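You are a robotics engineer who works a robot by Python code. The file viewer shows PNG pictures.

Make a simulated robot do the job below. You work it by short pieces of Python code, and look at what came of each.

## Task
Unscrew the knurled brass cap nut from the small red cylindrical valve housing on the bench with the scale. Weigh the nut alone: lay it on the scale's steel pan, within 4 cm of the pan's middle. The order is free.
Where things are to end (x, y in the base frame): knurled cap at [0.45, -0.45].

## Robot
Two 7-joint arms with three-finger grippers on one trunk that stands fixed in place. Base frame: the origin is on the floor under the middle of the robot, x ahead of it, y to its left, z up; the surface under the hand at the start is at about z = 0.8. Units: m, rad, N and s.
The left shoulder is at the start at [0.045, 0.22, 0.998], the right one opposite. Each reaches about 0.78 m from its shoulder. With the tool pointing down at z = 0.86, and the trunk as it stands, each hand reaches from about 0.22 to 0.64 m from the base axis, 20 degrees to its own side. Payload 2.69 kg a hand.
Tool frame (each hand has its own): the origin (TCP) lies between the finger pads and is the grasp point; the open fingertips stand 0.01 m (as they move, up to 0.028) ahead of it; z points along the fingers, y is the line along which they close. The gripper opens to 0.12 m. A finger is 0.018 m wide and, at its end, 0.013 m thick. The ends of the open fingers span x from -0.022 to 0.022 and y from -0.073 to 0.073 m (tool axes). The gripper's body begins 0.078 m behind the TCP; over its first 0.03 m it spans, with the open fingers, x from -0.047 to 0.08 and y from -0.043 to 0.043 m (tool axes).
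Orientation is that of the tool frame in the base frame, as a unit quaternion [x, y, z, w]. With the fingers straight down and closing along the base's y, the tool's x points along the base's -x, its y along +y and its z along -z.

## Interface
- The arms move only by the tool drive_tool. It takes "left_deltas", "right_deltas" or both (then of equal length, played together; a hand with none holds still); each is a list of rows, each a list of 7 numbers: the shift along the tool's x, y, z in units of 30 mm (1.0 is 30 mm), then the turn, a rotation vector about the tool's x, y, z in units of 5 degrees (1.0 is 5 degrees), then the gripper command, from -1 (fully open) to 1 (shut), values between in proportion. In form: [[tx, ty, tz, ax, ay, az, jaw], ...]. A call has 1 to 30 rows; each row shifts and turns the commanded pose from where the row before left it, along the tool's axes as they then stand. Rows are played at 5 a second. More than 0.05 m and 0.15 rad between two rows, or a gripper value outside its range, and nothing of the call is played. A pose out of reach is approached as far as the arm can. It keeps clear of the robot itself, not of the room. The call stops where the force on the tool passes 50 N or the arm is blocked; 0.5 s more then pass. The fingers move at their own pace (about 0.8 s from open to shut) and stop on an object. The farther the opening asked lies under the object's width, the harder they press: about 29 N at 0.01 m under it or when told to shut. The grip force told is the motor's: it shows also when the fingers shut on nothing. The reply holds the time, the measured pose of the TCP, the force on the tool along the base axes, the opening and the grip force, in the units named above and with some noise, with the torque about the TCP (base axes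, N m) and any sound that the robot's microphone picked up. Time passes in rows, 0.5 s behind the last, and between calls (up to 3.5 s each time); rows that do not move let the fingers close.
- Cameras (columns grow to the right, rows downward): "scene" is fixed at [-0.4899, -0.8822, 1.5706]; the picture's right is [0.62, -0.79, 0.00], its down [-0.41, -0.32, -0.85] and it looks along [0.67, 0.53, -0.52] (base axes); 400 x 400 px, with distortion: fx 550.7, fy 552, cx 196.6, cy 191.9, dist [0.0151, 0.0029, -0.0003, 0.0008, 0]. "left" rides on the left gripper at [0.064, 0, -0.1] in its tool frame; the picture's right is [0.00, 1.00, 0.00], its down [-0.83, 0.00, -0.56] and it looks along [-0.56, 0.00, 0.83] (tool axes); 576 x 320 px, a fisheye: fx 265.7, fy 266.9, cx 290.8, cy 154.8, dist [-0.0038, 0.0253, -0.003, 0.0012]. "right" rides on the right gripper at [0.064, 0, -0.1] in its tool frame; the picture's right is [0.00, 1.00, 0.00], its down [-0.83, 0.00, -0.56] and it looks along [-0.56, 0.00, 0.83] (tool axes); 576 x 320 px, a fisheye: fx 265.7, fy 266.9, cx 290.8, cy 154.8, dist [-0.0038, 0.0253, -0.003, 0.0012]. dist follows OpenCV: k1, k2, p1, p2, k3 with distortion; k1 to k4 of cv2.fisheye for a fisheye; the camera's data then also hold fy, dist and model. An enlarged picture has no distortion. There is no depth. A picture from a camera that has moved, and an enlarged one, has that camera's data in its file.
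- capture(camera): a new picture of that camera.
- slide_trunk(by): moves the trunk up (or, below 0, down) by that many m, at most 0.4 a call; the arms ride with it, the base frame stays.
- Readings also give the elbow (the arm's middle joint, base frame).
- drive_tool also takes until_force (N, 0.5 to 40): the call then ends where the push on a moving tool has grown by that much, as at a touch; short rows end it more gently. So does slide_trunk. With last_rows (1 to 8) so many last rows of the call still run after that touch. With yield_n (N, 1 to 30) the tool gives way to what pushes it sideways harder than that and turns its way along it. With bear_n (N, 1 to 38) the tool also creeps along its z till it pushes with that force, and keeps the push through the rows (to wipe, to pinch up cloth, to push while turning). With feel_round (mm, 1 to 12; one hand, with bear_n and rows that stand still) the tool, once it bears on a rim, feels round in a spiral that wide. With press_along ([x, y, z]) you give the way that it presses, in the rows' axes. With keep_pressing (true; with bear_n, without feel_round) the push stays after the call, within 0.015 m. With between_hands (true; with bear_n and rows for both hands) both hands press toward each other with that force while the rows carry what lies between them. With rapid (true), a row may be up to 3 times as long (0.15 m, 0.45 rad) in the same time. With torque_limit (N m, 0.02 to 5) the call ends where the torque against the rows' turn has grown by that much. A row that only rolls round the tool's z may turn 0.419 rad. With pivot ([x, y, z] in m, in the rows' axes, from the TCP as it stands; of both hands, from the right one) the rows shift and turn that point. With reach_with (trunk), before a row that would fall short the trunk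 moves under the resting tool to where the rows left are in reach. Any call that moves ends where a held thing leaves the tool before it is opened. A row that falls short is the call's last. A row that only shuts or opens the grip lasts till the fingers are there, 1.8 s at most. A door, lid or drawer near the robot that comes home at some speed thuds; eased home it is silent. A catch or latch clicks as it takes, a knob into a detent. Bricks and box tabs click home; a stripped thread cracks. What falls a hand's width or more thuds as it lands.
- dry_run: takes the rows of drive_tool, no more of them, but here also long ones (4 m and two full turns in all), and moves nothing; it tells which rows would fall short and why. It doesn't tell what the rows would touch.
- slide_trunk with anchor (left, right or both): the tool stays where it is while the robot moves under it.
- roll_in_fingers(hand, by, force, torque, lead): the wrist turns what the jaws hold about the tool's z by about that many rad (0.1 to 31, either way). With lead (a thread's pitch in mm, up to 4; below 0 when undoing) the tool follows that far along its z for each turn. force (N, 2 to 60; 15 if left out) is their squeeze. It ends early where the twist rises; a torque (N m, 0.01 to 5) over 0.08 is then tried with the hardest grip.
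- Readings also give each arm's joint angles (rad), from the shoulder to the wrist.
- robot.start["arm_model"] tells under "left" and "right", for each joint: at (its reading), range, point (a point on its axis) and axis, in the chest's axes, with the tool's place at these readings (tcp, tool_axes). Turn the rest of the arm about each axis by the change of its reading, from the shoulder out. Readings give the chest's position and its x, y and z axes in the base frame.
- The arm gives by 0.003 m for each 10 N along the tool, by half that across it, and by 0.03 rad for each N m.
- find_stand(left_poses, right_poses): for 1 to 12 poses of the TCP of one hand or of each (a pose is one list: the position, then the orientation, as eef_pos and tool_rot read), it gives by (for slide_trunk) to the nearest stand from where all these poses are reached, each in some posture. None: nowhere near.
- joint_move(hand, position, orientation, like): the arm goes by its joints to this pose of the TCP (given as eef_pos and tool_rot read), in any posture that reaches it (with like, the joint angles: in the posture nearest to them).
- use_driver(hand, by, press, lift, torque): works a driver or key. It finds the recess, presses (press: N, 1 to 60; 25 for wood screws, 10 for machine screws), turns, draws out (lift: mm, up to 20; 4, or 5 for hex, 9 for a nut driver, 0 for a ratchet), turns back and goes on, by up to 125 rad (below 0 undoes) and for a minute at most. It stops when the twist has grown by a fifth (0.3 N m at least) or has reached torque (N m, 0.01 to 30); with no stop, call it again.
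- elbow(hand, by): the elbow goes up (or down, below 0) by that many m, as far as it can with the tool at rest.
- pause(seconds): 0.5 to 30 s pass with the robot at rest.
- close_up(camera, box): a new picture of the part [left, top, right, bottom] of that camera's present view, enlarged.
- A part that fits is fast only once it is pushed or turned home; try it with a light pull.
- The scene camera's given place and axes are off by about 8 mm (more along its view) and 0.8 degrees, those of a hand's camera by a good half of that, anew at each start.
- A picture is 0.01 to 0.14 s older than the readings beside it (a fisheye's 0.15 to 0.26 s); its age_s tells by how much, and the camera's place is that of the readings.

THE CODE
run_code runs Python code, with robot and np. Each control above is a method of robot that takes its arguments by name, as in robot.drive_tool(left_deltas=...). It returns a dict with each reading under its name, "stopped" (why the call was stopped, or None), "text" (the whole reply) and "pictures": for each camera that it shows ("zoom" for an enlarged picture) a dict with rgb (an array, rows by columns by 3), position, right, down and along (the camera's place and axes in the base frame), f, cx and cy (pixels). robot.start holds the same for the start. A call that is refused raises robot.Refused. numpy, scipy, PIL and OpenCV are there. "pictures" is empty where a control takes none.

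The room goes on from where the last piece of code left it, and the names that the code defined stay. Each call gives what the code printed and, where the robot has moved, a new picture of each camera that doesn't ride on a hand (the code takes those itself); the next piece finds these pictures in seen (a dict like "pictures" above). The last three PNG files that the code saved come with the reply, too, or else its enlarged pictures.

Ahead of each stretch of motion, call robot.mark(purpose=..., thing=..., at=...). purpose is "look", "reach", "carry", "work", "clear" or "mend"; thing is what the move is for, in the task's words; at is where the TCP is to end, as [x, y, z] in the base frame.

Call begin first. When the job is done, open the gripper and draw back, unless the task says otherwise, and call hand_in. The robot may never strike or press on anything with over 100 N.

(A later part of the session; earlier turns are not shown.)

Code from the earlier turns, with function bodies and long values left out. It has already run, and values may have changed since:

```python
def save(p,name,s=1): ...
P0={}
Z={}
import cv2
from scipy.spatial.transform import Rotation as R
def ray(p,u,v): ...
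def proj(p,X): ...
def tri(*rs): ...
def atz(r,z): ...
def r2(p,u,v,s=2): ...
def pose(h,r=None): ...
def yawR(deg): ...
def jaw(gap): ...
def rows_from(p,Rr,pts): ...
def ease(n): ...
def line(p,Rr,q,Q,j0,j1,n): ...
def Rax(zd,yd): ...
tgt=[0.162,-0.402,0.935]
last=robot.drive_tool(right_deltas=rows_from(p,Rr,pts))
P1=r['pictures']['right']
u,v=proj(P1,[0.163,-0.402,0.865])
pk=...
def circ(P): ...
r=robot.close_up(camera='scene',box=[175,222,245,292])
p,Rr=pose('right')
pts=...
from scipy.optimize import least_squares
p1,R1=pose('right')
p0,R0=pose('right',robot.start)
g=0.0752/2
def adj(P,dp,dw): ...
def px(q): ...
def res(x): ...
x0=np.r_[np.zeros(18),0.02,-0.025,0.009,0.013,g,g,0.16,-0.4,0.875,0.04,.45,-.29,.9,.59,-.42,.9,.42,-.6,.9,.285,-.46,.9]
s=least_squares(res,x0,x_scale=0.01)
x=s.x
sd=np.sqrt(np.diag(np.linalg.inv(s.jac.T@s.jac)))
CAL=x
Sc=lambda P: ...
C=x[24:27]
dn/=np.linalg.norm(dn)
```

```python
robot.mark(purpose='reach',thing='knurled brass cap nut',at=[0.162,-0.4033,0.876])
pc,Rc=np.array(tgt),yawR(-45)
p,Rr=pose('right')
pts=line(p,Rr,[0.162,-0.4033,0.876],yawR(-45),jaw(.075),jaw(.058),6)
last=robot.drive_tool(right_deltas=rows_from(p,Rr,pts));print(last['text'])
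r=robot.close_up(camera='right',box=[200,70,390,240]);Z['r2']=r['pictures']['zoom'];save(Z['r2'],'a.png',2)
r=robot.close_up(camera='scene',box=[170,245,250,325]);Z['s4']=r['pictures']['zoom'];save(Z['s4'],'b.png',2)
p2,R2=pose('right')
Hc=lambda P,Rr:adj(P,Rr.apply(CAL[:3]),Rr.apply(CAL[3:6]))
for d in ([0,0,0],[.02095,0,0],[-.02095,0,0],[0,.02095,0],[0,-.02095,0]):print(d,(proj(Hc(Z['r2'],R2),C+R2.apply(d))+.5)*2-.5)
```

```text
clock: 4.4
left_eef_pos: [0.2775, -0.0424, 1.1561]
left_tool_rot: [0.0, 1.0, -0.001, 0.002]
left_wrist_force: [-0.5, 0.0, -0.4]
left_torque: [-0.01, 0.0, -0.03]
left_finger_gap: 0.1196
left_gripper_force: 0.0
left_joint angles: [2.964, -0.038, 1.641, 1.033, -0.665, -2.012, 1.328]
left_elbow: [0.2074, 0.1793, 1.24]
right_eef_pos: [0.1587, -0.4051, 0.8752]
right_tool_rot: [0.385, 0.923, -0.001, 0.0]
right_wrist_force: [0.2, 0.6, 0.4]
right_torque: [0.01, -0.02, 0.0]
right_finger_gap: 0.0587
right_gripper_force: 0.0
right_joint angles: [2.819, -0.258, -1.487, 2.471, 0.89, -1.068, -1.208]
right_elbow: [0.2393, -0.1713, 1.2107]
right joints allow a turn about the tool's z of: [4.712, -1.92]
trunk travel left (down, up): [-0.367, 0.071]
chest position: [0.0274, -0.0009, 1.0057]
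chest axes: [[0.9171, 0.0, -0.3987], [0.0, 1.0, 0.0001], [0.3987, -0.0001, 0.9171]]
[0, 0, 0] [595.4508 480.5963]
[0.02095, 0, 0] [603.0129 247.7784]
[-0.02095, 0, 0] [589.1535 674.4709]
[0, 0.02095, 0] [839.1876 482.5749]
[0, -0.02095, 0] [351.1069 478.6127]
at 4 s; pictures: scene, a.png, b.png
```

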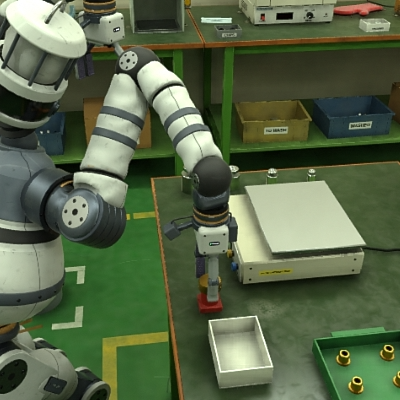

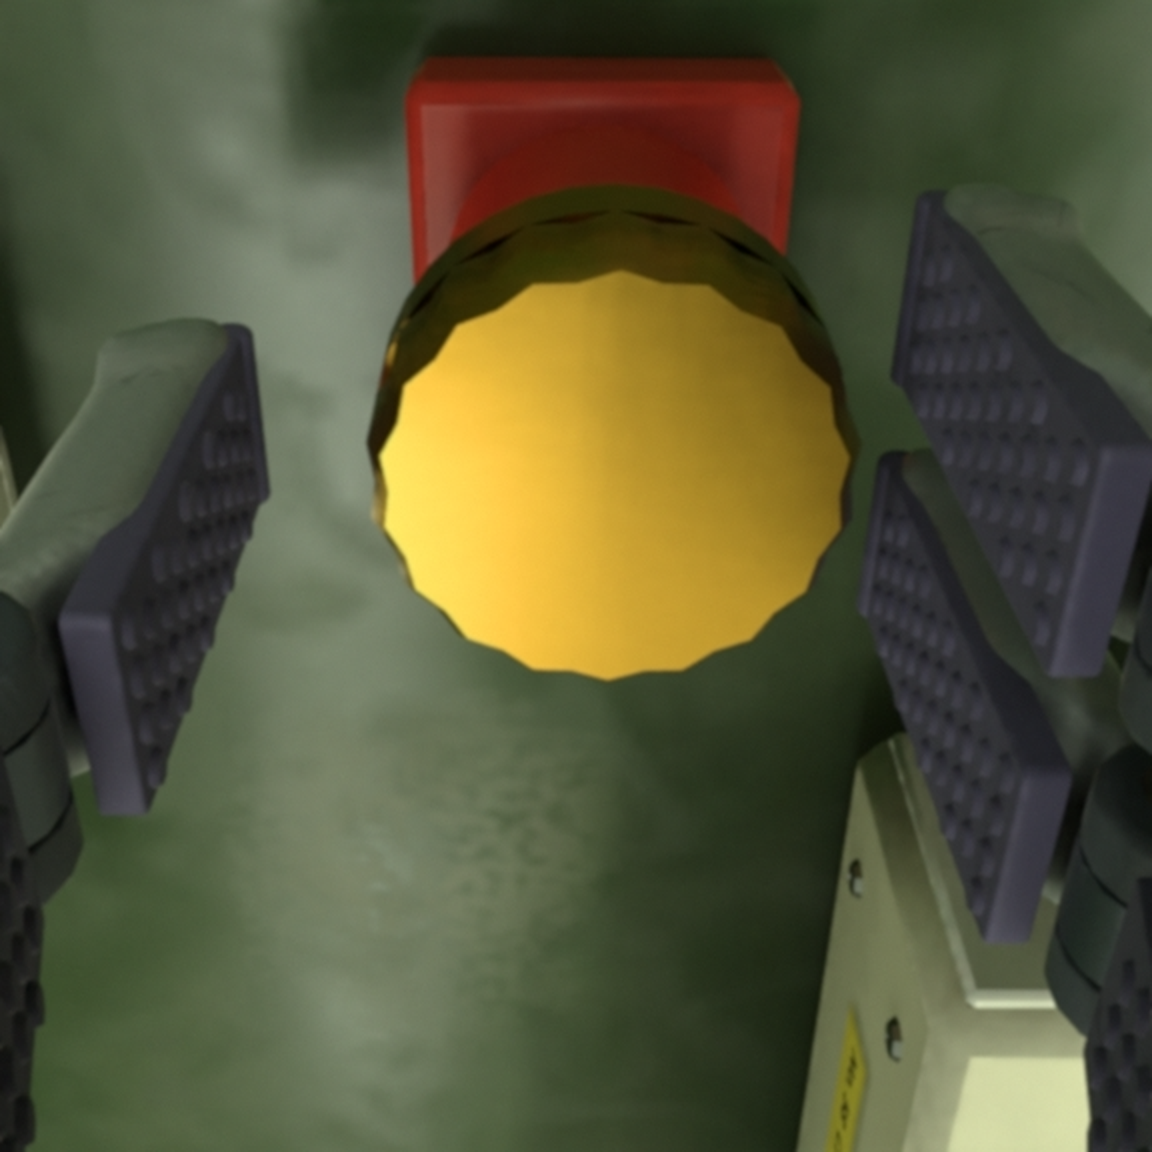

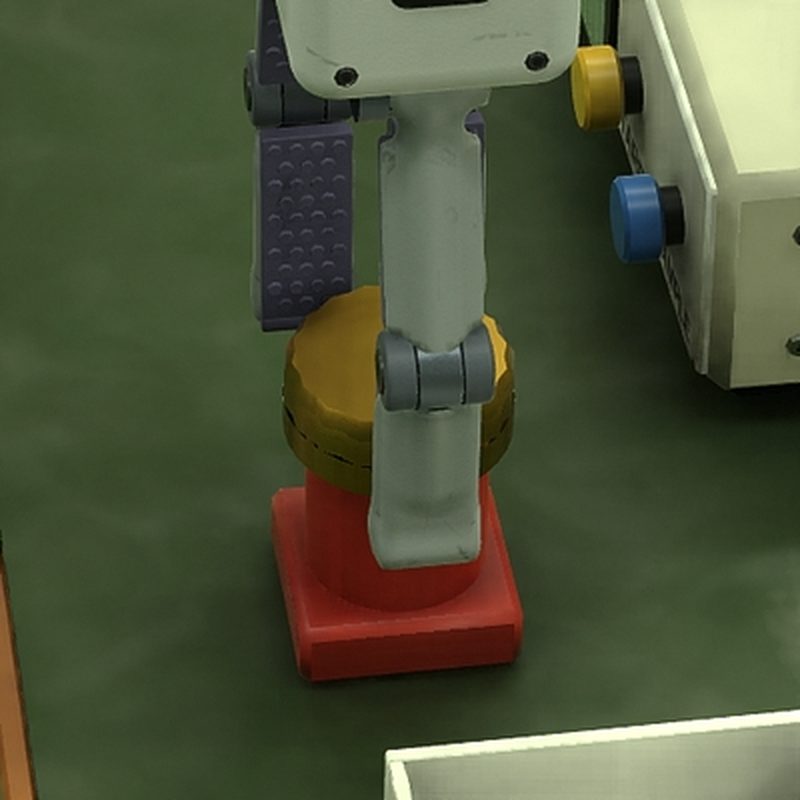

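```python
pk2=[(621,270),(710,286),(782,326),(830,386),(849,458),(840,528),(806,592),(751,641),(683,670),(608,680),(533,668),(468,637),(415,587),(384,522),(379,453),(403,383),(456,324),(532,283)]
for z in (0.864,0.866,0.868,0.87):
    c,d=circ(np.array([atz(r2(Hc(Z['r2'],R2),*q),z) for q in pk2]));c1,d1=circ(np.array([atz(r2(Hc(Z['r1'],R1),*q),z) for q in pk]))
    print(z,c,d,c1,d1)
print(Z['r2']['position'],p2+R2.apply([.064,0,-.1]), R1.inv().apply(Z['r1']['position']-p1),R2.inv().apply(Z['r2']['position']-p2))
r=robot.close_up(camera='right',box=[200,70,390,240]);Z['r3']=r['pictures']['zoom'];save(Z['r3'],'a.png',2);print(r['text'],r.keys());print({k:v for k,v in Z['r3'].items() if k!='rgb'});print({k:v for k,v in Z['r2'].items() if k!='rgb'})
```

```text
0.864 [ 0.1656 -0.4043] 0.042 [ 0.163  -0.4042] 0.0428
0.866 [ 0.1647 -0.4036] 0.0413 [ 0.1624 -0.4037] 0.0423
0.868 [ 0.1638 -0.4028] 0.0405 [ 0.1619 -0.4032] 0.0418
0.87 [ 0.1628 -0.4021] 0.0398 [ 0.1613 -0.4026] 0.0413
[ 0.1132 -0.359   0.9756] [ 0.1137 -0.3594  0.9752] [ 0.0673 -0.0019 -0.1006] [ 0.0647 -0.0001 -0.1004]
2.80 times; it has an f, cx and cy of its own dict_keys(['stopped', 'text', '2.80 times; it has an f, cx and cy of its own', 'pictures'])
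{'position': array([ 0.1132, -0.359 ,  0.9756]), 'right': array([ 0.7051,  0.7091, -0.0018]), 'down': array([ 0.59  , -0.5852,  0.5563]), 'along': array([ 0.3934, -0.3933, -0.831 ]), 'f': 742.8, 'cx': 273.9, 'cy': 287.1, 'age_s': 0.207}
{'position': array([ 0.1132, -0.359 ,  0.9756]), 'right': array([ 0.7051,  0.7091, -0.0018]), 'down': array([ 0.59  , -0.5852,  0.5563]), 'along': array([ 0.3934, -0.3933, -0.831 ]), 'f': 742.8, 'cx': 273.9, 'cy': 287.1, 'age_s': 0.207}
at 4 s; pictures: a.png
```

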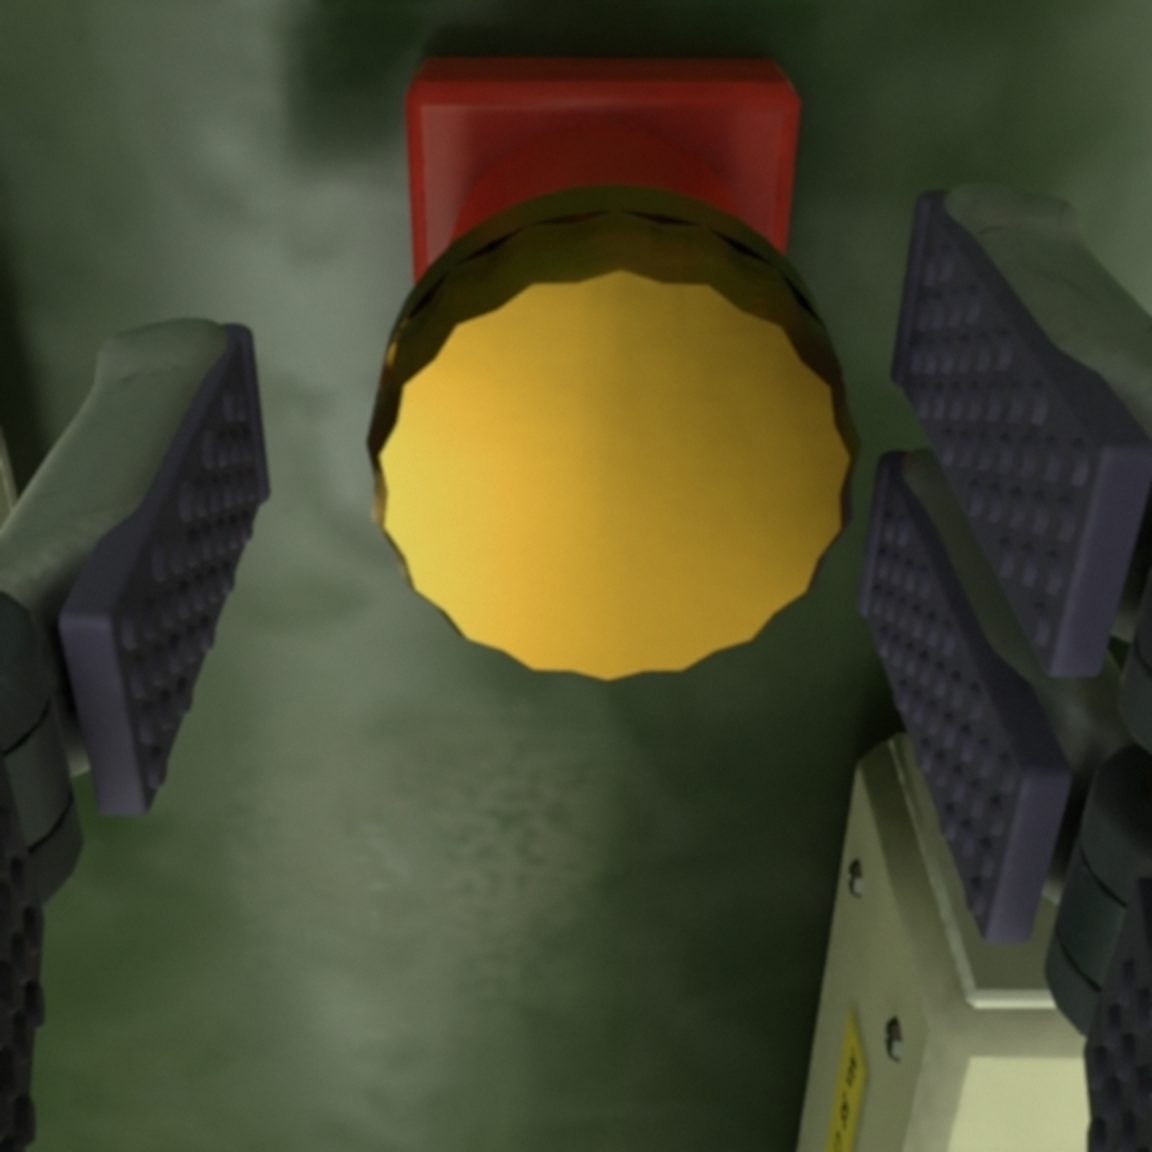

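```python
last=robot.pause(seconds=0.5)
def show(r):
    print({k:v for k,v in r.items() if not k.startswith('left') and k not in('text','pictures','chest axes')})
show(last)
r=robot.close_up(camera='right',box=[200,70,390,240]);Z['r3']=r['pictures']['zoom'];save(Z['r3'],'a.png',2);print({k:v for k,v in Z['r3'].items() if k!='rgb'})
def capfit(P,D=None):
    im=np.asarray(P['rgb']).astype(int)
    m=((im[...,0]>115)&(im[...,0]-im[...,2]>70)&(im[...,1]>0.6*im[...,0])).astype('uint8')
    m=cv2.morphologyEx(m,cv2.MORPH_OPEN,np.ones((5,5)))
    cs,_=cv2.findContours(m,cv2.RETR_EXTERNAL,cv2.CHAIN_APPROX_NONE);c=max(cs,key=cv2.contourArea)[:,0]
    a=np.arctan2(0.064,0.1)
    T=dict(P);T.update(position=np.array([.064,0,-.1]),right=np.array([0,1.,0]),down=np.array([-.8301,0,-.5575]),along=np.array([-.5575,0,.8301]))
    T=adj(T,CAL[:3],CAL[3:6])
    for z in (0.006,0.008,0.010,0.012,0.014):print(z,circ(np.array([atz(ray(T,*q),z) for q in c[::3]])))
capfit(Z['r2']);capfit(Z['r3'])
```

```text
{'stopped': None, 'clock': 4.9, 'right_eef_pos': [0.1588, -0.4052, 0.8756], 'right_tool_rot': [0.383, 0.924, -0.001, 0.0], 'right_wrist_force': [0.0, -0.6, 0.5], 'right_mean force': [0.02, -0.54, 0.04], 'right_torque': [-0.03, -0.05, 0.0], 'right_finger_gap': 0.0587, 'right_gripper_force': 0.0, 'right_joint angles': [2.819, -0.258, -1.487, 2.471, 0.89, -1.068, -1.21], 'right_elbow': [0.2393, -0.1713, 1.2107], 'trunk travel left (down, up)': [-0.367, 0.071], 'chest position': [0.0273, -0.0008, 1.0058]}
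{'position': array([ 0.1132, -0.3589,  0.9759]), 'right': array([ 0.7049,  0.7094, -0.0022]), 'down': array([ 0.5898, -0.5843,  0.5575]), 'along': array([ 0.3941, -0.3942, -0.8302]), 'f': 742.8, 'cx': 273.9, 'cy': 287.1, 'age_s': 0.217}
0.006 (array([-0.0023,  0.0041]), np.float64(0.0386))
0.008 (array([-0.0035,  0.0042]), np.float64(0.0393))
0.01 (array([-0.0047,  0.0043]), np.float64(0.04))
0.012 (array([-0.0059,  0.0044]), np.float64(0.0408))
0.014 (array([-0.0071,  0.0045]), np.float64(0.0415))
0.006 (array([-0.0028,  0.0042]), np.float64(0.0386))
0.008 (array([-0.004 ,  0.0043]), np.float64(0.0393))
0.01 (array([-0.0052,  0.0044]), np.float64(0.04))
0.012 (array([-0.0064,  0.0045]), np.float64(0.0407))
0.014 (array([-0.0076,  0.0046]), np.float64(0.0414))
at 5 s; pictures: scene, a.png
```

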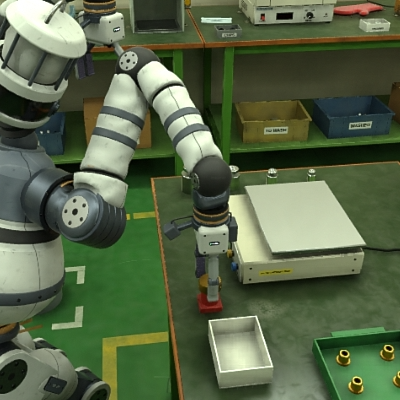

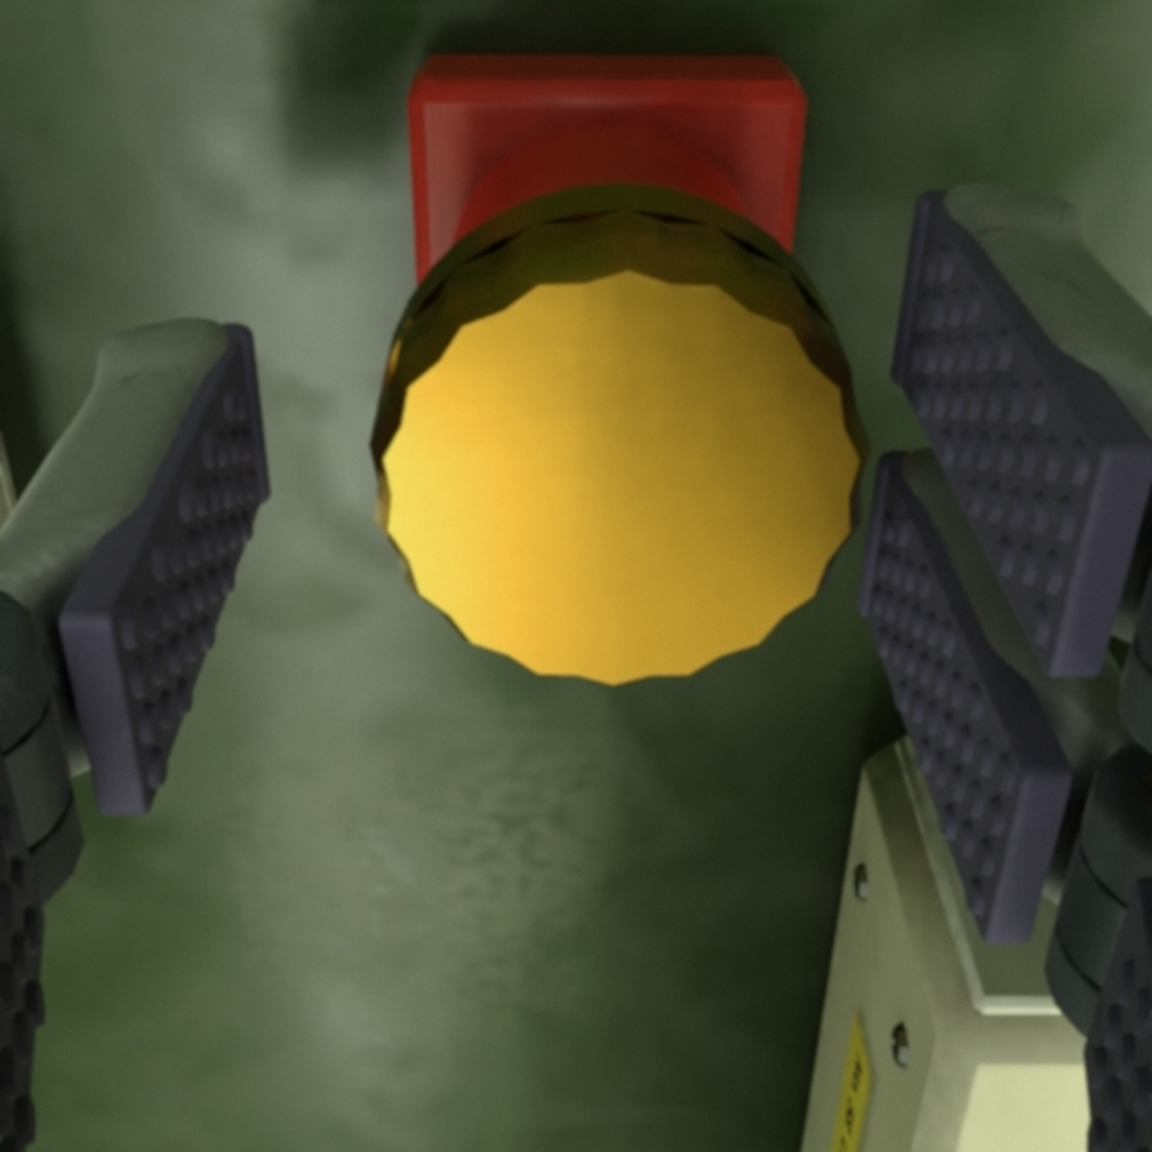

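```python
def toolcam(P,hp,hw):
    T=dict(P);T.update(position=np.array([.064,0,-.1]),right=np.array([0,1.,0]),down=np.array([-.8301,0,-.5575]),along=np.array([-.5575,0,.8301]));return adj(T,hp,hw)
pk3=[(628,270),(718,287),(790,327),(840,388),(859,461),(851,532),(816,596),(761,645),(691,675),(614,685),(538,673),(471,641),(418,590),(388,525),(383,455),(408,385),(462,325),(538,284)]
def res2(x):
    hp,hw,sp,sw=x[:12].reshape(4,3);zt,zr,w,o,gg,gr=x[12:18];zt2,gg2,gr2=x[18:21];Ct=x[21:24];D=x[24];e1=x[25:28]
    zr2=zr+zt2-zt;S=lambda P:adj(P,sp,sw);e=[]
    T1=lambda v:p1+e1+R1.apply(v);T2=lambda v:p3+R3.apply(v);Cb=T2(Ct)
    def pads(zt,zr,gg,gr):return [(w,-gg,zt),(-w,-gg,zt),(w,-gr,zr),(-w,-gr,zr),(o+w,gg,zt),(o-w,gg,zt),(o+w,gr,zr),(o-w,gr,zr),(-o+w,gg,zt),(-o-w,gg,zt),(-o+w,gr,zr),(-o-w,gr,zr)]
    for v,q in zip(pads(zt,zr,gg,gr),[(256,460),(273,574),(131,668),(165,801),(854,368),(832,497),(1016,548),(968,705),(818,550),(803,652),(943,773),(908,890)]):
        e+=list((proj(toolcam(Z['rf'],hp,hw),v)-px(q))/1.)
    for v,q in zip(pads(zt2,zr2,gg2,gr2),[(249,328),(270,494),(108,620),(147,812),(920,195),(892,380),(1101,449),(1054,673),(880,456),(860,610),(1021,771),(988,939)]):
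        e+=list((proj(toolcam(Z['r3'],hp,hw),v)-px(q))/1.3)
    for v,q in [((o+w,gg,zt),(226,311)),((o-w,gg,zt),(329,304)),((o+w,gr,zr),(224,80)),((o-w,gr,zr),(330,73))]:
        e+=list((proj(S(Z['sf']),T1(v))-px(q))/1.5)
    for v,q in [((o+w,gg2,zt2),(263,331)),((o+w,gr2,zr2),(261,139)),((o-w,gr2,zr2),(353,133))]:
        e+=list((proj(S(Z['s4']),T2(v))-px(q))/1.5)
    for P,pp,Cc in [(Z['r3'],pk3,Ct),(Z['r1'],pk,R1.inv().apply(Cb-p1-e1))]:
        for q in pp:
            o_,d_=r2(toolcam(P,hp,hw),*q);X=o_+d_*(Cc[2]-o_[2])/d_[2];e.append((np.linalg.norm(X[:2]-Cc[:2])-D/2)/0.0003)
    e+=list((proj(S(Z['s']),Cb)-px((400,233)))/1.)
    rt=np.array(Z['s']['right']);e.append(((proj(S(Z['s']),Cb+rt*D/2)-proj(S(Z['s']),Cb-rt*D/2))[0]-124)/1.)
    e+=list(hp/.003)+list(hw/.006)+list(sp/.007)+list(sw/.01)+[(gg-g)/.0007,(gg2-.0587/2)/.0007]+list(e1/.0015)
    return np.array(e)
p3,R3=pose('right')
s=least_squares(res2,np.r_[np.zeros(12),CAL[18:24],.021,.029,.031,0,0,.01,.042,0,0,0],x_scale=.01);x=s.x;sd=np.sqrt(np.diag(np.linalg.inv(s.jac.T@s.jac)))
print(s.cost,x[:12].reshape(4,3),x[12:21],'cap in tool',x[21:25],sd[21:25],'e1',x[25:],'base',p3+R3.apply(x[21:24]),sep='\n');CAL2=x
```

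```text
26.676492099208566
[[ 0.0022 -0.0028 -0.0011]
 [-0.0005  0.     -0.0051]
 [-0.0023 -0.0004 -0.0062]
 [ 0.0046  0.0107 -0.0085]]
[ 0.0223 -0.023   0.0087  0.0131  0.0379  0.0399  0.0244  0.0298  0.0317]
cap in tool
[-0.0008  0.004   0.0112  0.042 ]
[0.0004 0.0001 0.0032 0.0003]
e1
[ 0.0007  0.     -0.001 ]
base
[ 0.1622 -0.403   0.8644]
at 5 s; pictures: none, as the robot has not moved
```

```python
robot.mark(purpose='reach',thing='knurled brass cap nut',at=[0.1622,-0.403,0.8756])
last=robot.drive_tool(right_deltas=[[-0.0005/.03,0.002/.03,0,0,0,0,jaw(.055)],[-0.0004/.03,0.002/.03,0,0,0,0,jaw(.05)],[0,0,0,0,0,0,jaw(.03)],[0,0,0,0,0,0,jaw(.03)],[0,0,0,0,0,0,jaw(.03)]]);show(last)
f=np.array(last['right_wrist_force'])
if last['stopped'] is None and np.linalg.norm(f)<10 and 0.036<last['right_finger_gap']<0.048:
    robot.mark(purpose='work',thing='knurled brass cap nut',at=[0.1622,-0.403,0.8756])
    last=robot.drive_tool(right_deltas=[[0,0,0,0,0,-0.9,jaw(.03)]]*4,torque_limit=1.2);show(last)
r=robot.close_up(camera='right',box=[200,70,390,240]);Z['r4']=r['pictures']['zoom'];save(Z['r4'],'a.png',2)
r=robot.close_up(camera='scene',box=[170,245,250,325]);save(r['pictures']['zoom'],'b.png',2)
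```

```text
{'stopped': None, 'clock': 7.3, 'right_eef_pos': [0.1632, -0.4023, 0.8768], 'right_tool_rot': [0.383, 0.924, -0.004, -0.001], 'right_wrist_force': [-0.2, 0.2, -0.2], 'right_mean force': [0.3, 0.08, 0.02], 'right_torque': [0.02, 0.0, 0.02], 'right_finger_gap': 0.0447, 'right_gripper_force': 29.4, 'right_joint angles': [2.279, -0.234, -1.854, 2.477, 1.121, -1.543, -1.492], 'right_elbow': [0.3171, -0.1778, 1.0864], "right joints allow a turn about the tool's z of": [4.712, -0.873], 'trunk travel left (down, up)': [-0.367, 0.071], 'chest position': [0.0275, -0.0008, 1.0054]}
{'stopped': None, 'clock': 8.6, 'right_eef_pos': [0.1636, -0.4004, 0.8759], 'right_tool_rot': [0.233, 0.972, -0.004, 0.0], 'right_wrist_force': [0.4, 0.0, -0.8], 'right_torque': [-0.01, 0.04, 0.03], 'right_finger_gap': 0.0447, 'right_gripper_force': 29.4, 'right_joint angles': [2.327, -0.251, -1.806, 2.48, 1.115, -1.487, -1.782], 'right_elbow': [0.314, -0.1734, 1.105], "right joints allow a turn about the tool's z of": [4.887, -0.524], 'trunk travel left (down, up)': [-0.367, 0.071], 'chest position': [0.0273, -0.0003, 1.007]}
at 9 s; pictures: scene, a.png, b.png
```

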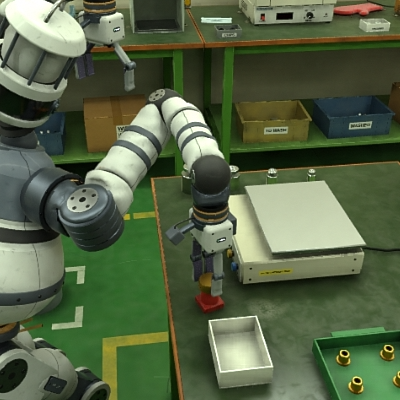

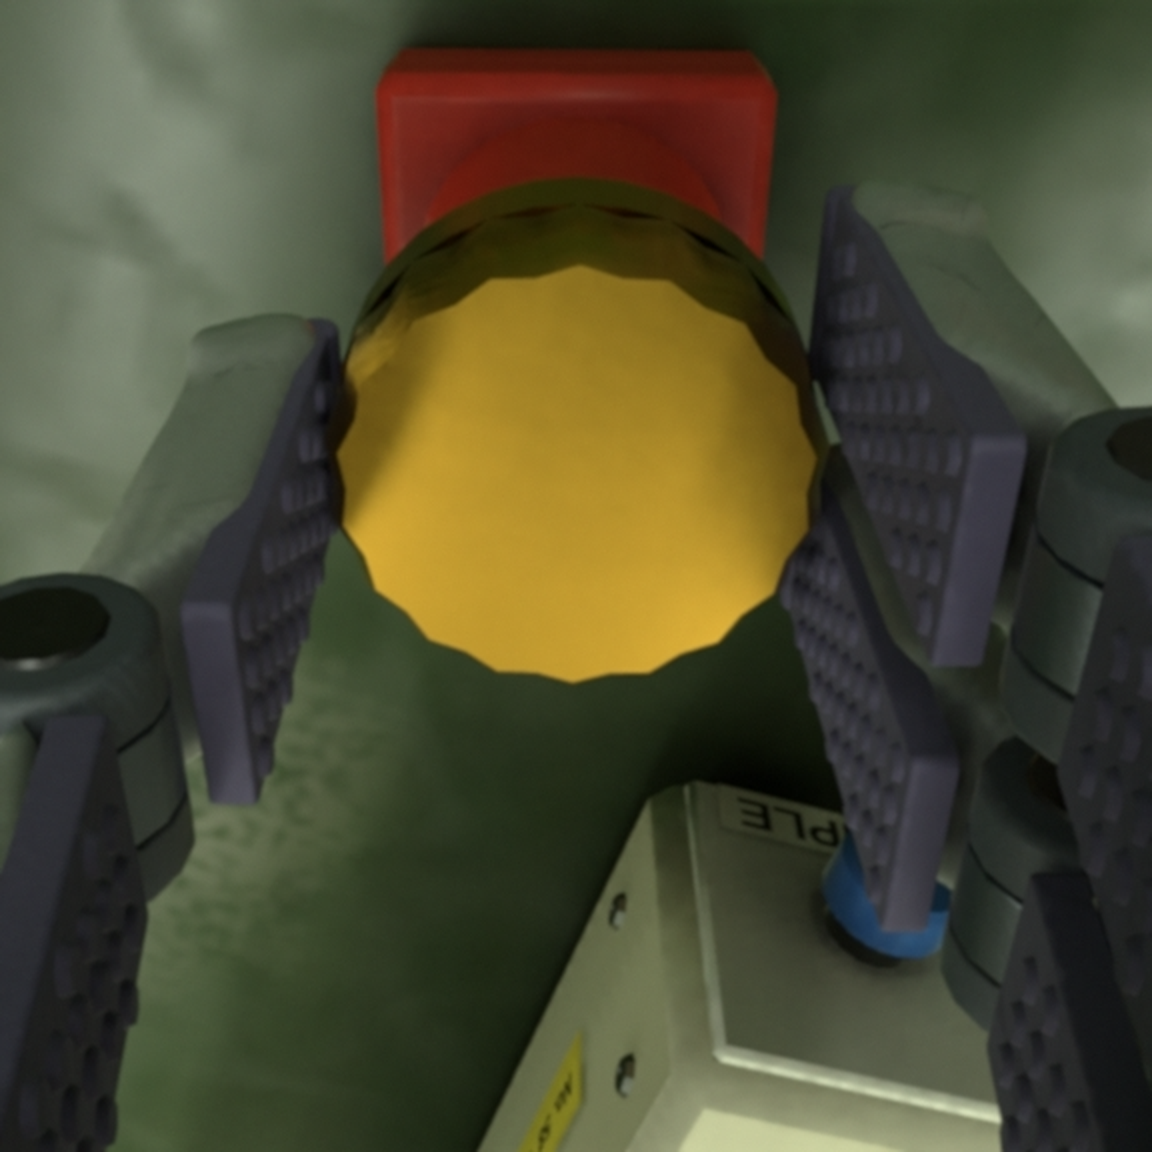

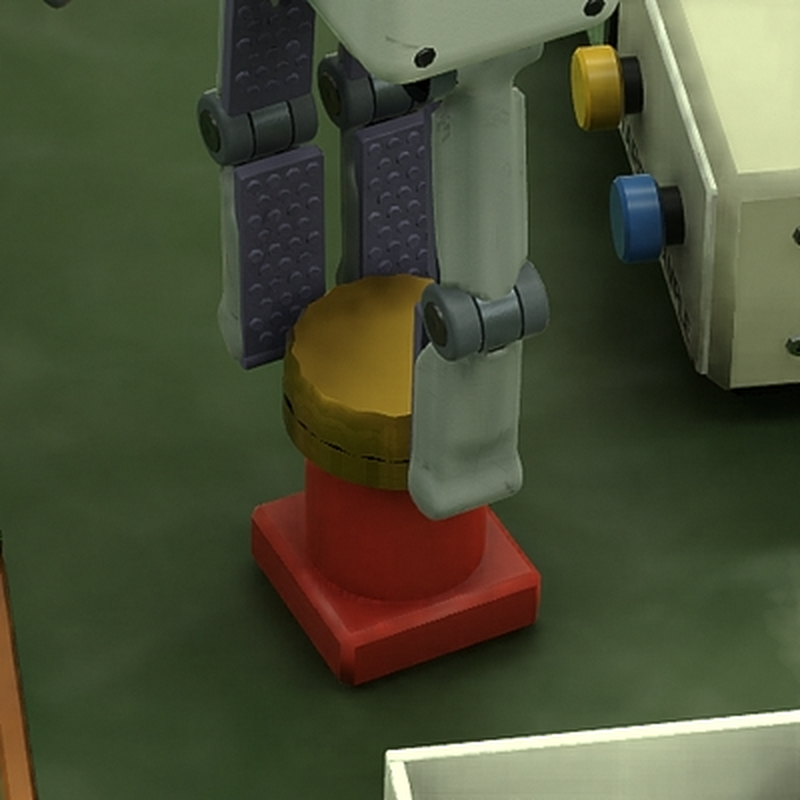

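```python
robot.mark(purpose='mend',thing='red valve housing',at=[0.163,-0.402,0.876])
last=robot.drive_tool(right_deltas=[[0,0,0,0,0,1.2,jaw(.03)]]*3);show(last)
robot.mark(purpose='work',thing='knurled brass cap nut',at=[0.163,-0.402,0.876])
last=robot.drive_tool(right_deltas=[[0,0,0,0,0,0,jaw(.03)]]*5+[[0,0,0,0,0,-0.8,jaw(.03)]]*5,bear_n=25,keep_pressing=True);show(last);print(last['text'][-400:])
r=robot.close_up(camera='right',box=[200,70,390,240]);Z['r5']=r['pictures']['zoom'];save(Z['r5'],'a.png',2)
r=robot.close_up(camera='scene',box=[170,245,250,325]);save(r['pictures']['zoom'],'b.png',2)
```

```text
{'stopped': None, 'clock': 9.6, 'right_eef_pos': [0.1635, -0.4009, 0.8759], 'right_tool_rot': [0.383, 0.924, -0.005, 0.0], 'right_wrist_force': [-0.5, 0.5, -0.8], 'right_torque': [0.02, 0.0, 0.02], 'right_finger_gap': 0.0447, 'right_gripper_force': 28.7, 'right_joint angles': [2.293, -0.237, -1.847, 2.475, 1.115, -1.534, -1.487], 'right_elbow': [0.3197, -0.1774, 1.0916], "right joints allow a turn about the tool's z of": [4.712, -0.873], 'trunk travel left (down, up)': [-0.367, 0.071], 'chest position': [0.0278, 0.0003, 1.0042]}
{'stopped': None, 'clock': 12.1, 'right_eef_pos': [0.1639, -0.4018, 0.873], 'right_tool_rot': [0.22, 0.975, -0.005, -0.001], 'right_wrist_force': [0.4, -0.1, 25.6], 'right_still pressing with': 25, 'right_torque': [0.02, -0.01, -0.1], 'right_finger_gap': 0.0447, 'right_gripper_force': 28.4, 'right_joint angles': [2.365, -0.253, -1.778, 2.477, 1.11, -1.45, -1.794], 'right_elbow': [0.3133, -0.1708, 1.1103], "right joints allow a turn about the tool's z of": [4.887, -1.571], 'trunk travel left (down, up)': [-0.367, 0.071], 'chest position': [0.0266, 0.0011, 1.004]}
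right_finger_gap: 0.0447
right_gripper_force: 28.4
right_joint angles: [2.365, -0.253, -1.778, 2.477, 1.11, -1.45, -1.794]
right_elbow: [0.3133, -0.1708, 1.1103]
right joints allow a turn about the tool's z of: [4.887, -1.571]
trunk travel left (down, up): [-0.367, 0.071]
chest position: [0.0266, 0.0011, 1.004]
chest axes: [[0.9164, -0.0005, -0.4003], [0.0, 1.0, -0.0012], [0.4003, 0.0011, 0.9164]]
at 12 s; pictures: scene, a.png, b.png
```

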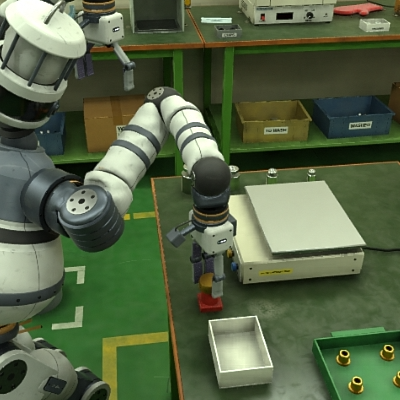

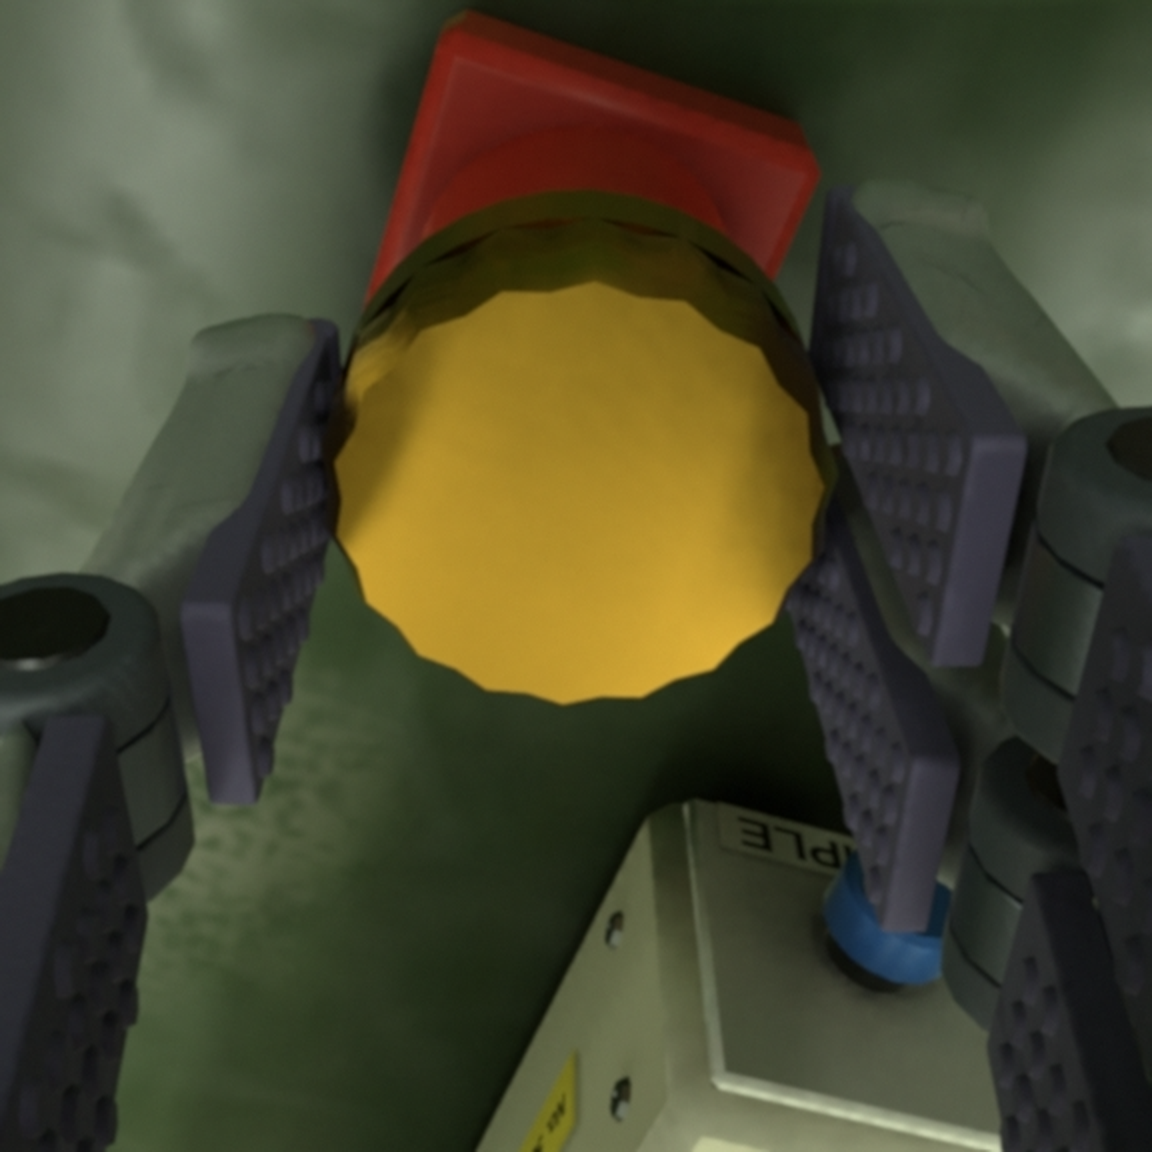

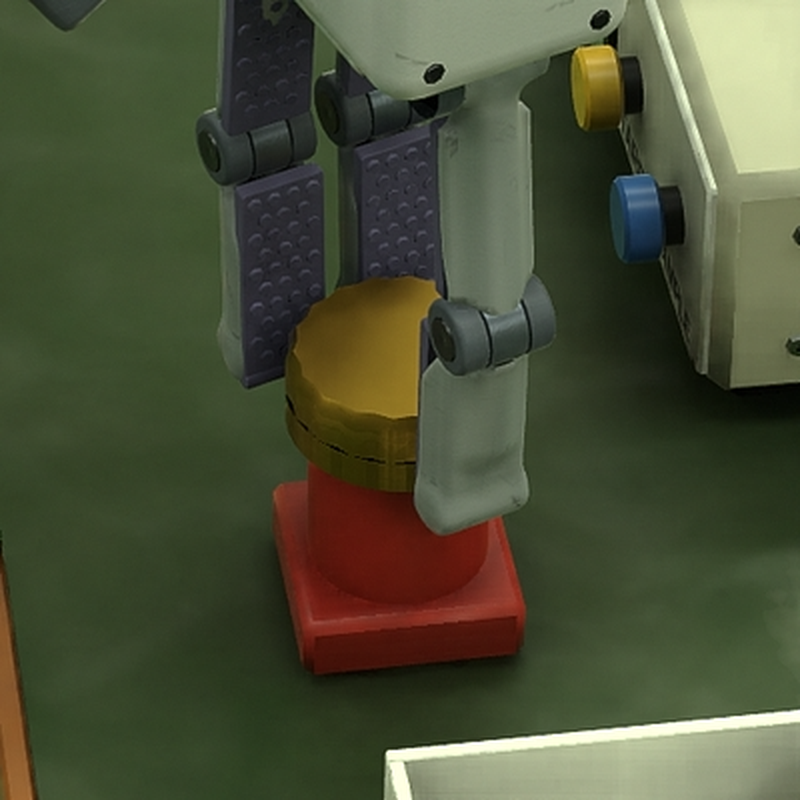

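```python
robot.mark(purpose='work',thing='knurled brass cap nut',at=[0.163,-0.402,0.874])
last=robot.drive_tool(right_deltas=[[0,0,0,0,0,-a,jaw(.03)] for a in (1.2,1.8,2,2,1.8,1.2)],bear_n=16,keep_pressing=True);show(last)
def look(k):
    r=robot.close_up(camera='right',box=[200,60,390,240]);Z[k]=r['pictures']['zoom'];save(Z[k],'a.png',1.5)
    r=robot.close_up(camera='scene',box=[170,245,250,325]);Z[k+'s']=r['pictures']['zoom'];save(Z[k+'s'],'b.png',2)
look('r6')
print(robot.dry_run(right_deltas=[[0,0,-.1,0,0,0,jaw(.06)]]+[[0,0,0,0,0,4.5,jaw(.06)]]*14)['text'])
```

```text
{'stopped': None, 'clock': 13.7, 'right_eef_pos': [0.164, -0.4021, 0.8734], 'right_tool_rot': [-0.214, 0.977, -0.006, -0.002], 'right_wrist_force': [0.0, 0.6, 14.7], 'right_still pressing with': 16, 'right_torque': [-0.01, 0.09, -0.05], 'right_finger_gap': 0.0447, 'right_gripper_force': 29.1, 'right_joint angles': [2.492, -0.276, -1.681, 2.482, 1.072, -1.325, -2.609], 'right_elbow': [0.2935, -0.1681, 1.1408], "right joints allow a turn about the tool's z of": [5.76, 0.0], 'trunk travel left (down, up)': [-0.367, 0.071], 'chest position': [0.0266, 0.0004, 1.0071]}
every row is in reach
at 14 s; pictures: scene, a.png, b.png
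```

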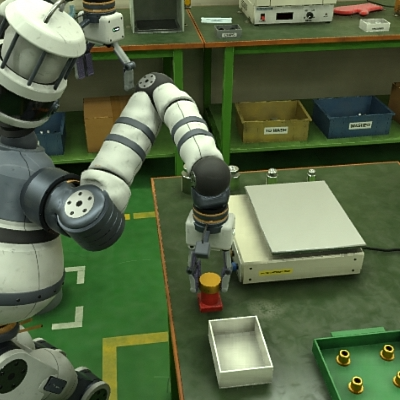

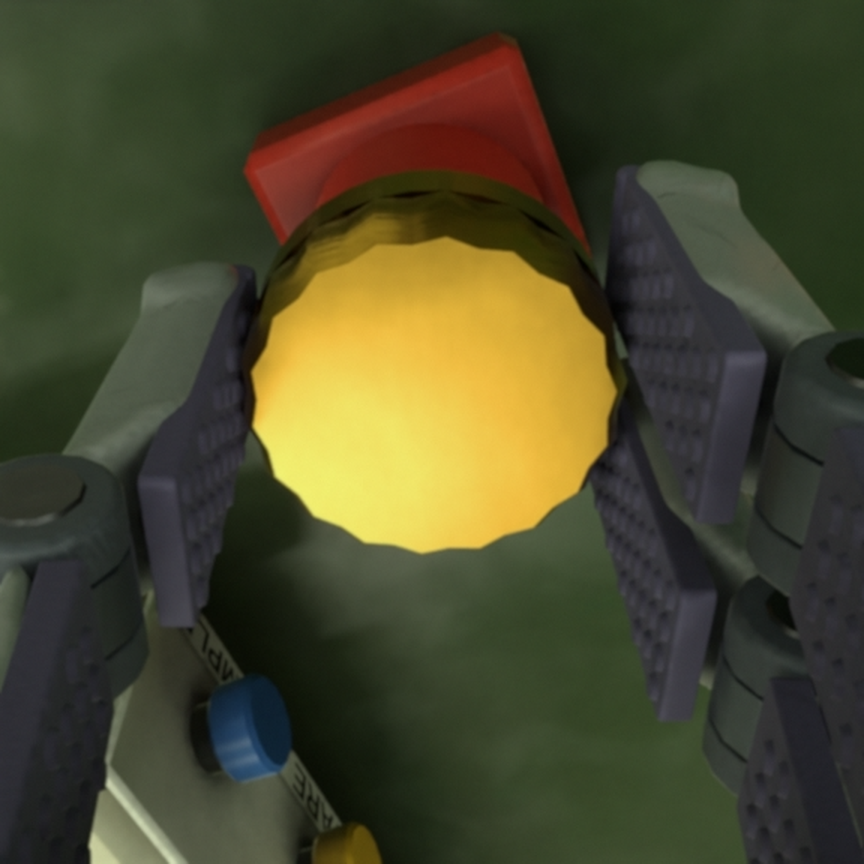

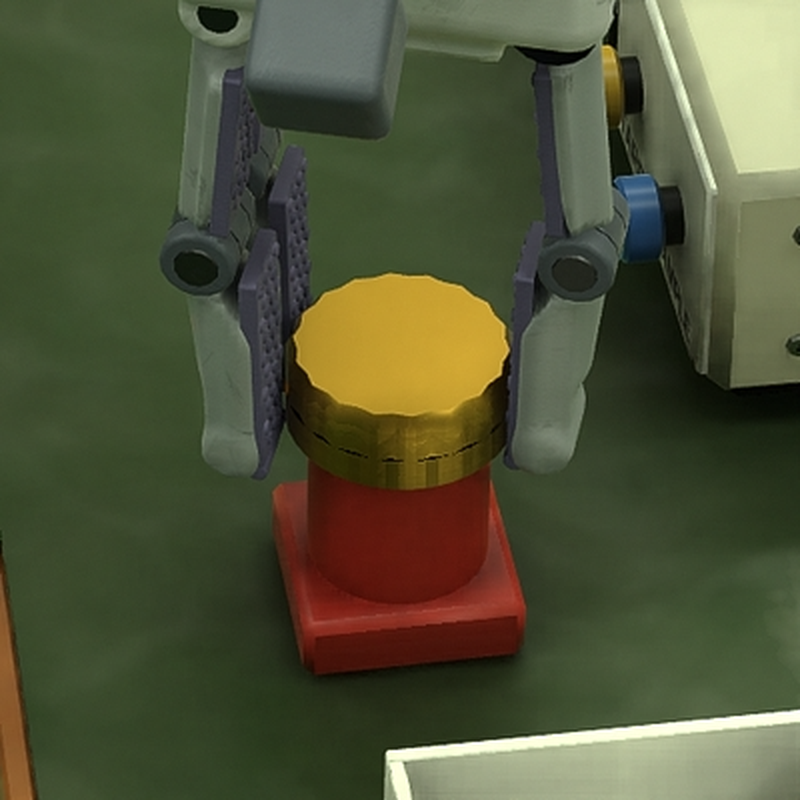

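```python
robot.mark(purpose='reach',thing='knurled brass cap nut',at=[0.164,-0.402,0.881])
j=jaw(.062)
rows=[[0,0,0,0,0,0,j],[0,0,-0.008/.03,0,0,1.6,j]]+[[0,0,0,0,0,a,j] for a in [3.4]+[4.7]*10+[4,2]]
last=robot.drive_tool(right_deltas=rows);show(last)
look('r7')
```

```text
{'stopped': 'stopped in row 1 (left hand): the arm was blocked (arm near the other arm); the commanded pose is now the measured one', 'clock': 14.3, 'right_eef_pos': [0.1655, -0.4028, 0.8727], 'right_tool_rot': [-0.214, 0.977, -0.006, -0.002], 'right_wrist_force': [0.3, 0.2, 0.2], 'right_torque': [-0.04, -0.03, 0.02], 'right_finger_gap': 0.0625, 'right_gripper_force': 0.0, 'right_joint angles': [2.496, -0.276, -1.681, 2.478, 1.068, -1.325, -2.604], 'right_elbow': [0.2935, -0.1681, 1.1408], "right joints allow a turn about the tool's z of": [5.76, 0.0], 'trunk travel left (down, up)': [-0.367, 0.071], 'chest position': [0.0269, 0.0, 1.007], 'stops so far': 1, 'stopped in row 1 (left hand)': 'the arm was blocked (arm near the other arm); the commanded pose is now the measured one'}
at 14 s; pictures: scene, a.png, b.png
```

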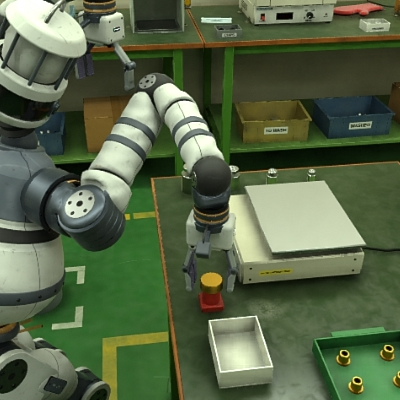

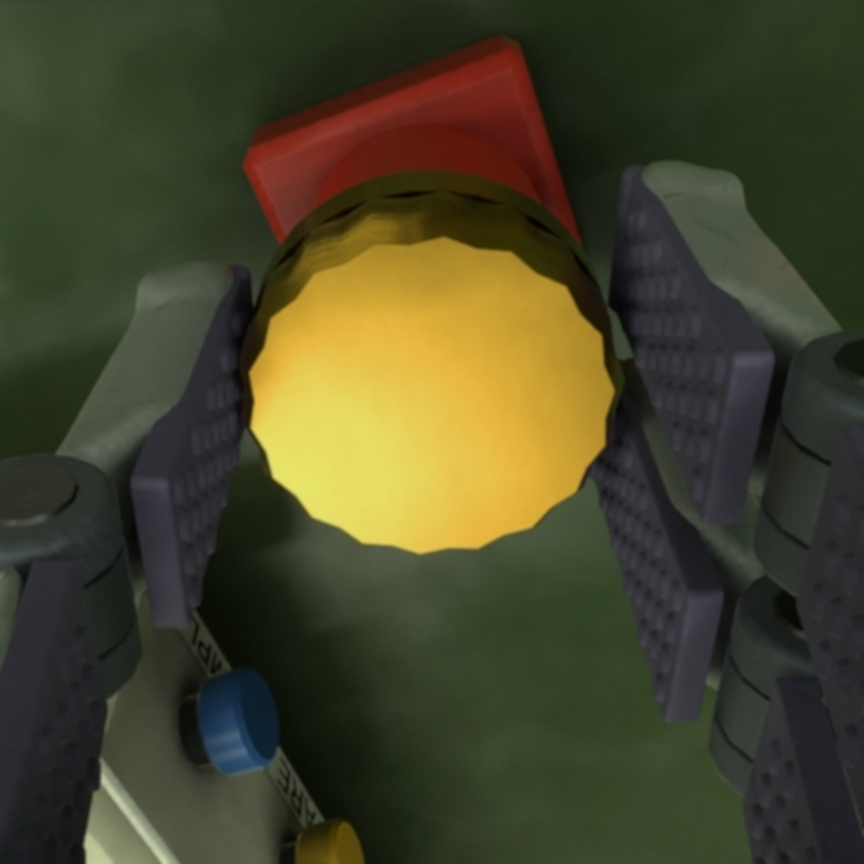

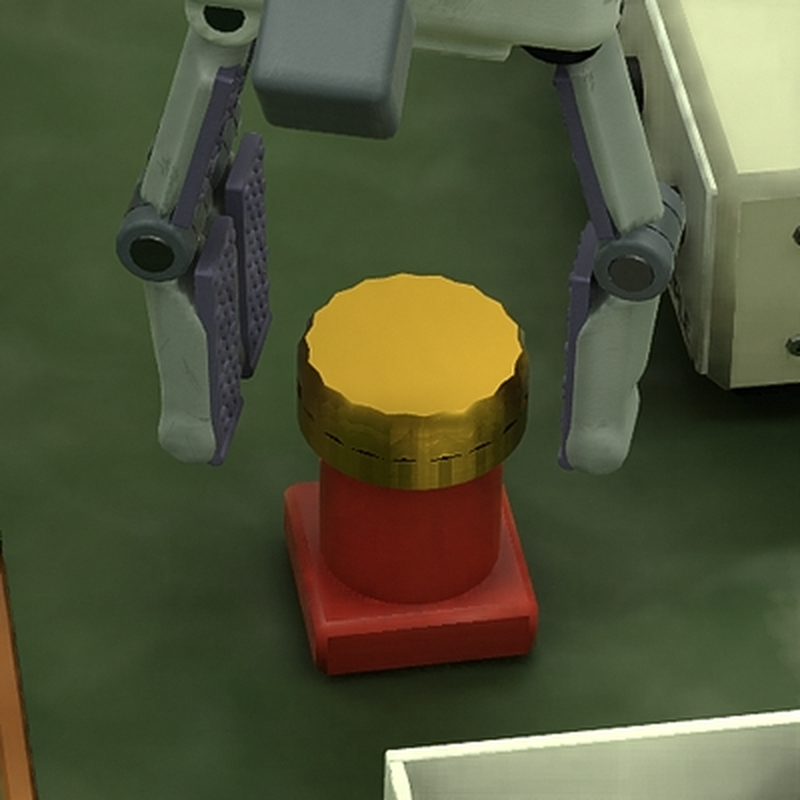

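```python
print(last['text'])
pl,Rl=pose('left')
pts=line(pl,Rl,pl+[0.02,0.14,-0.02],Rl,-1,-1,7)
lrows=rows_from(pl,Rl,pts)
print(robot.dry_run(left_deltas=lrows)['text'])
```

```text
clock: 14.3
left_eef_pos: [0.278, -0.0416, 1.1556]
left_tool_rot: [0.0, 1.0, -0.001, 0.002]
left_wrist_force: [-0.4, -0.1, -0.4]
left_torque: [-0.01, -0.05, 0.0]
left_finger_gap: 0.1196
left_gripper_force: 0.0
left_joint angles: [2.962, -0.037, 1.639, 1.037, -0.665, -2.011, 1.33]
left_elbow: [0.2071, 0.181, 1.2399]
right_eef_pos: [0.1655, -0.4028, 0.8727]
right_tool_rot: [-0.214, 0.977, -0.006, -0.002]
right_wrist_force: [0.3, 0.2, 0.2]
right_torque: [-0.04, -0.03, 0.02]
right_finger_gap: 0.0625
right_gripper_force: 0.0
right_joint angles: [2.496, -0.276, -1.681, 2.478, 1.068, -1.325, -2.604]
right_elbow: [0.2935, -0.1681, 1.1408]
right joints allow a turn about the tool's z of: [5.76, 0.0]
trunk travel left (down, up): [-0.367, 0.071]
chest position: [0.0269, 0.0, 1.007]
chest axes: [[0.9179, -0.0001, -0.3969], [0.0, 1.0, -0.0002], [0.3969, 0.0002, 0.9179]]
stops so far: 1
stopped in row 1 (left hand): the arm was blocked (arm near the other arm); the commanded pose is now the measured one
every row is in reach
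at 14 s; pictures: scene
```

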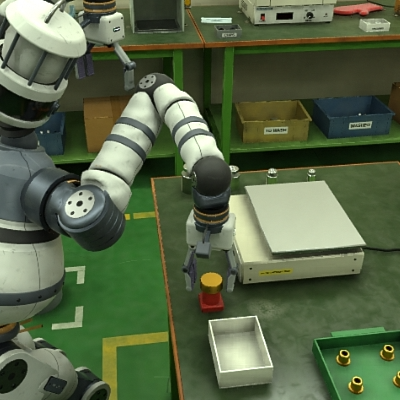

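```python
robot.mark(purpose='clear',thing='left hand, away from the right elbow',at=[float(v) for v in pl+[0.02,0.14,-0.02]])
last=robot.drive_tool(left_deltas=lrows);print(last['stopped'],last['left_eef_pos']);show(last)
if last['stopped'] is None:
    robot.mark(purpose='reach',thing='knurled brass cap nut',at=[0.165,-0.403,0.881])
    last=robot.drive_tool(right_deltas=rows[1:]);show(last)
look('r7')
```

```text
None [0.2953, 0.0969, 1.1337]
{'stopped': None, 'clock': 16.2, 'right_eef_pos': [0.1656, -0.403, 0.8726], 'right_tool_rot': [-0.214, 0.977, -0.006, -0.002], 'right_wrist_force': [-0.2, 1.1, -0.2], 'right_torque': [0.0, -0.02, 0.02], 'right_finger_gap': 0.0625, 'right_gripper_force': 0.1, 'right_joint angles': [2.494, -0.276, -1.681, 2.48, 1.07, -1.325, -2.606], 'right_elbow': [0.2935, -0.1681, 1.1408], 'trunk travel left (down, up)': [-0.367, 0.071], 'chest position': [0.0264, -0.0001, 1.007], 'stops so far': 1}
{'stopped': None, 'clock': 19.5, 'right_eef_pos': [0.1631, -0.4024, 0.8805], 'right_tool_rot': [0.734, -0.679, 0.004, 0.006], 'right_wrist_force': [0.1, 0.8, -0.2], 'right_torque': [-0.02, -0.05, 0.0], 'right_finger_gap': 0.0625, 'right_gripper_force': 0.1, 'right_joint angles': [2.087, -0.169, -1.998, 2.471, 1.157, -1.744, 2.269], 'right_elbow': [0.3341, -0.1971, 1.0418], "right joints allow a turn about the tool's z of": [0.873, -5.76], 'trunk travel left (down, up)': [-0.367, 0.071], 'chest position': [0.0278, -0.0005, 1.0046], 'stops so far': 1}
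at 20 s; pictures: scene, a.png, b.png
```

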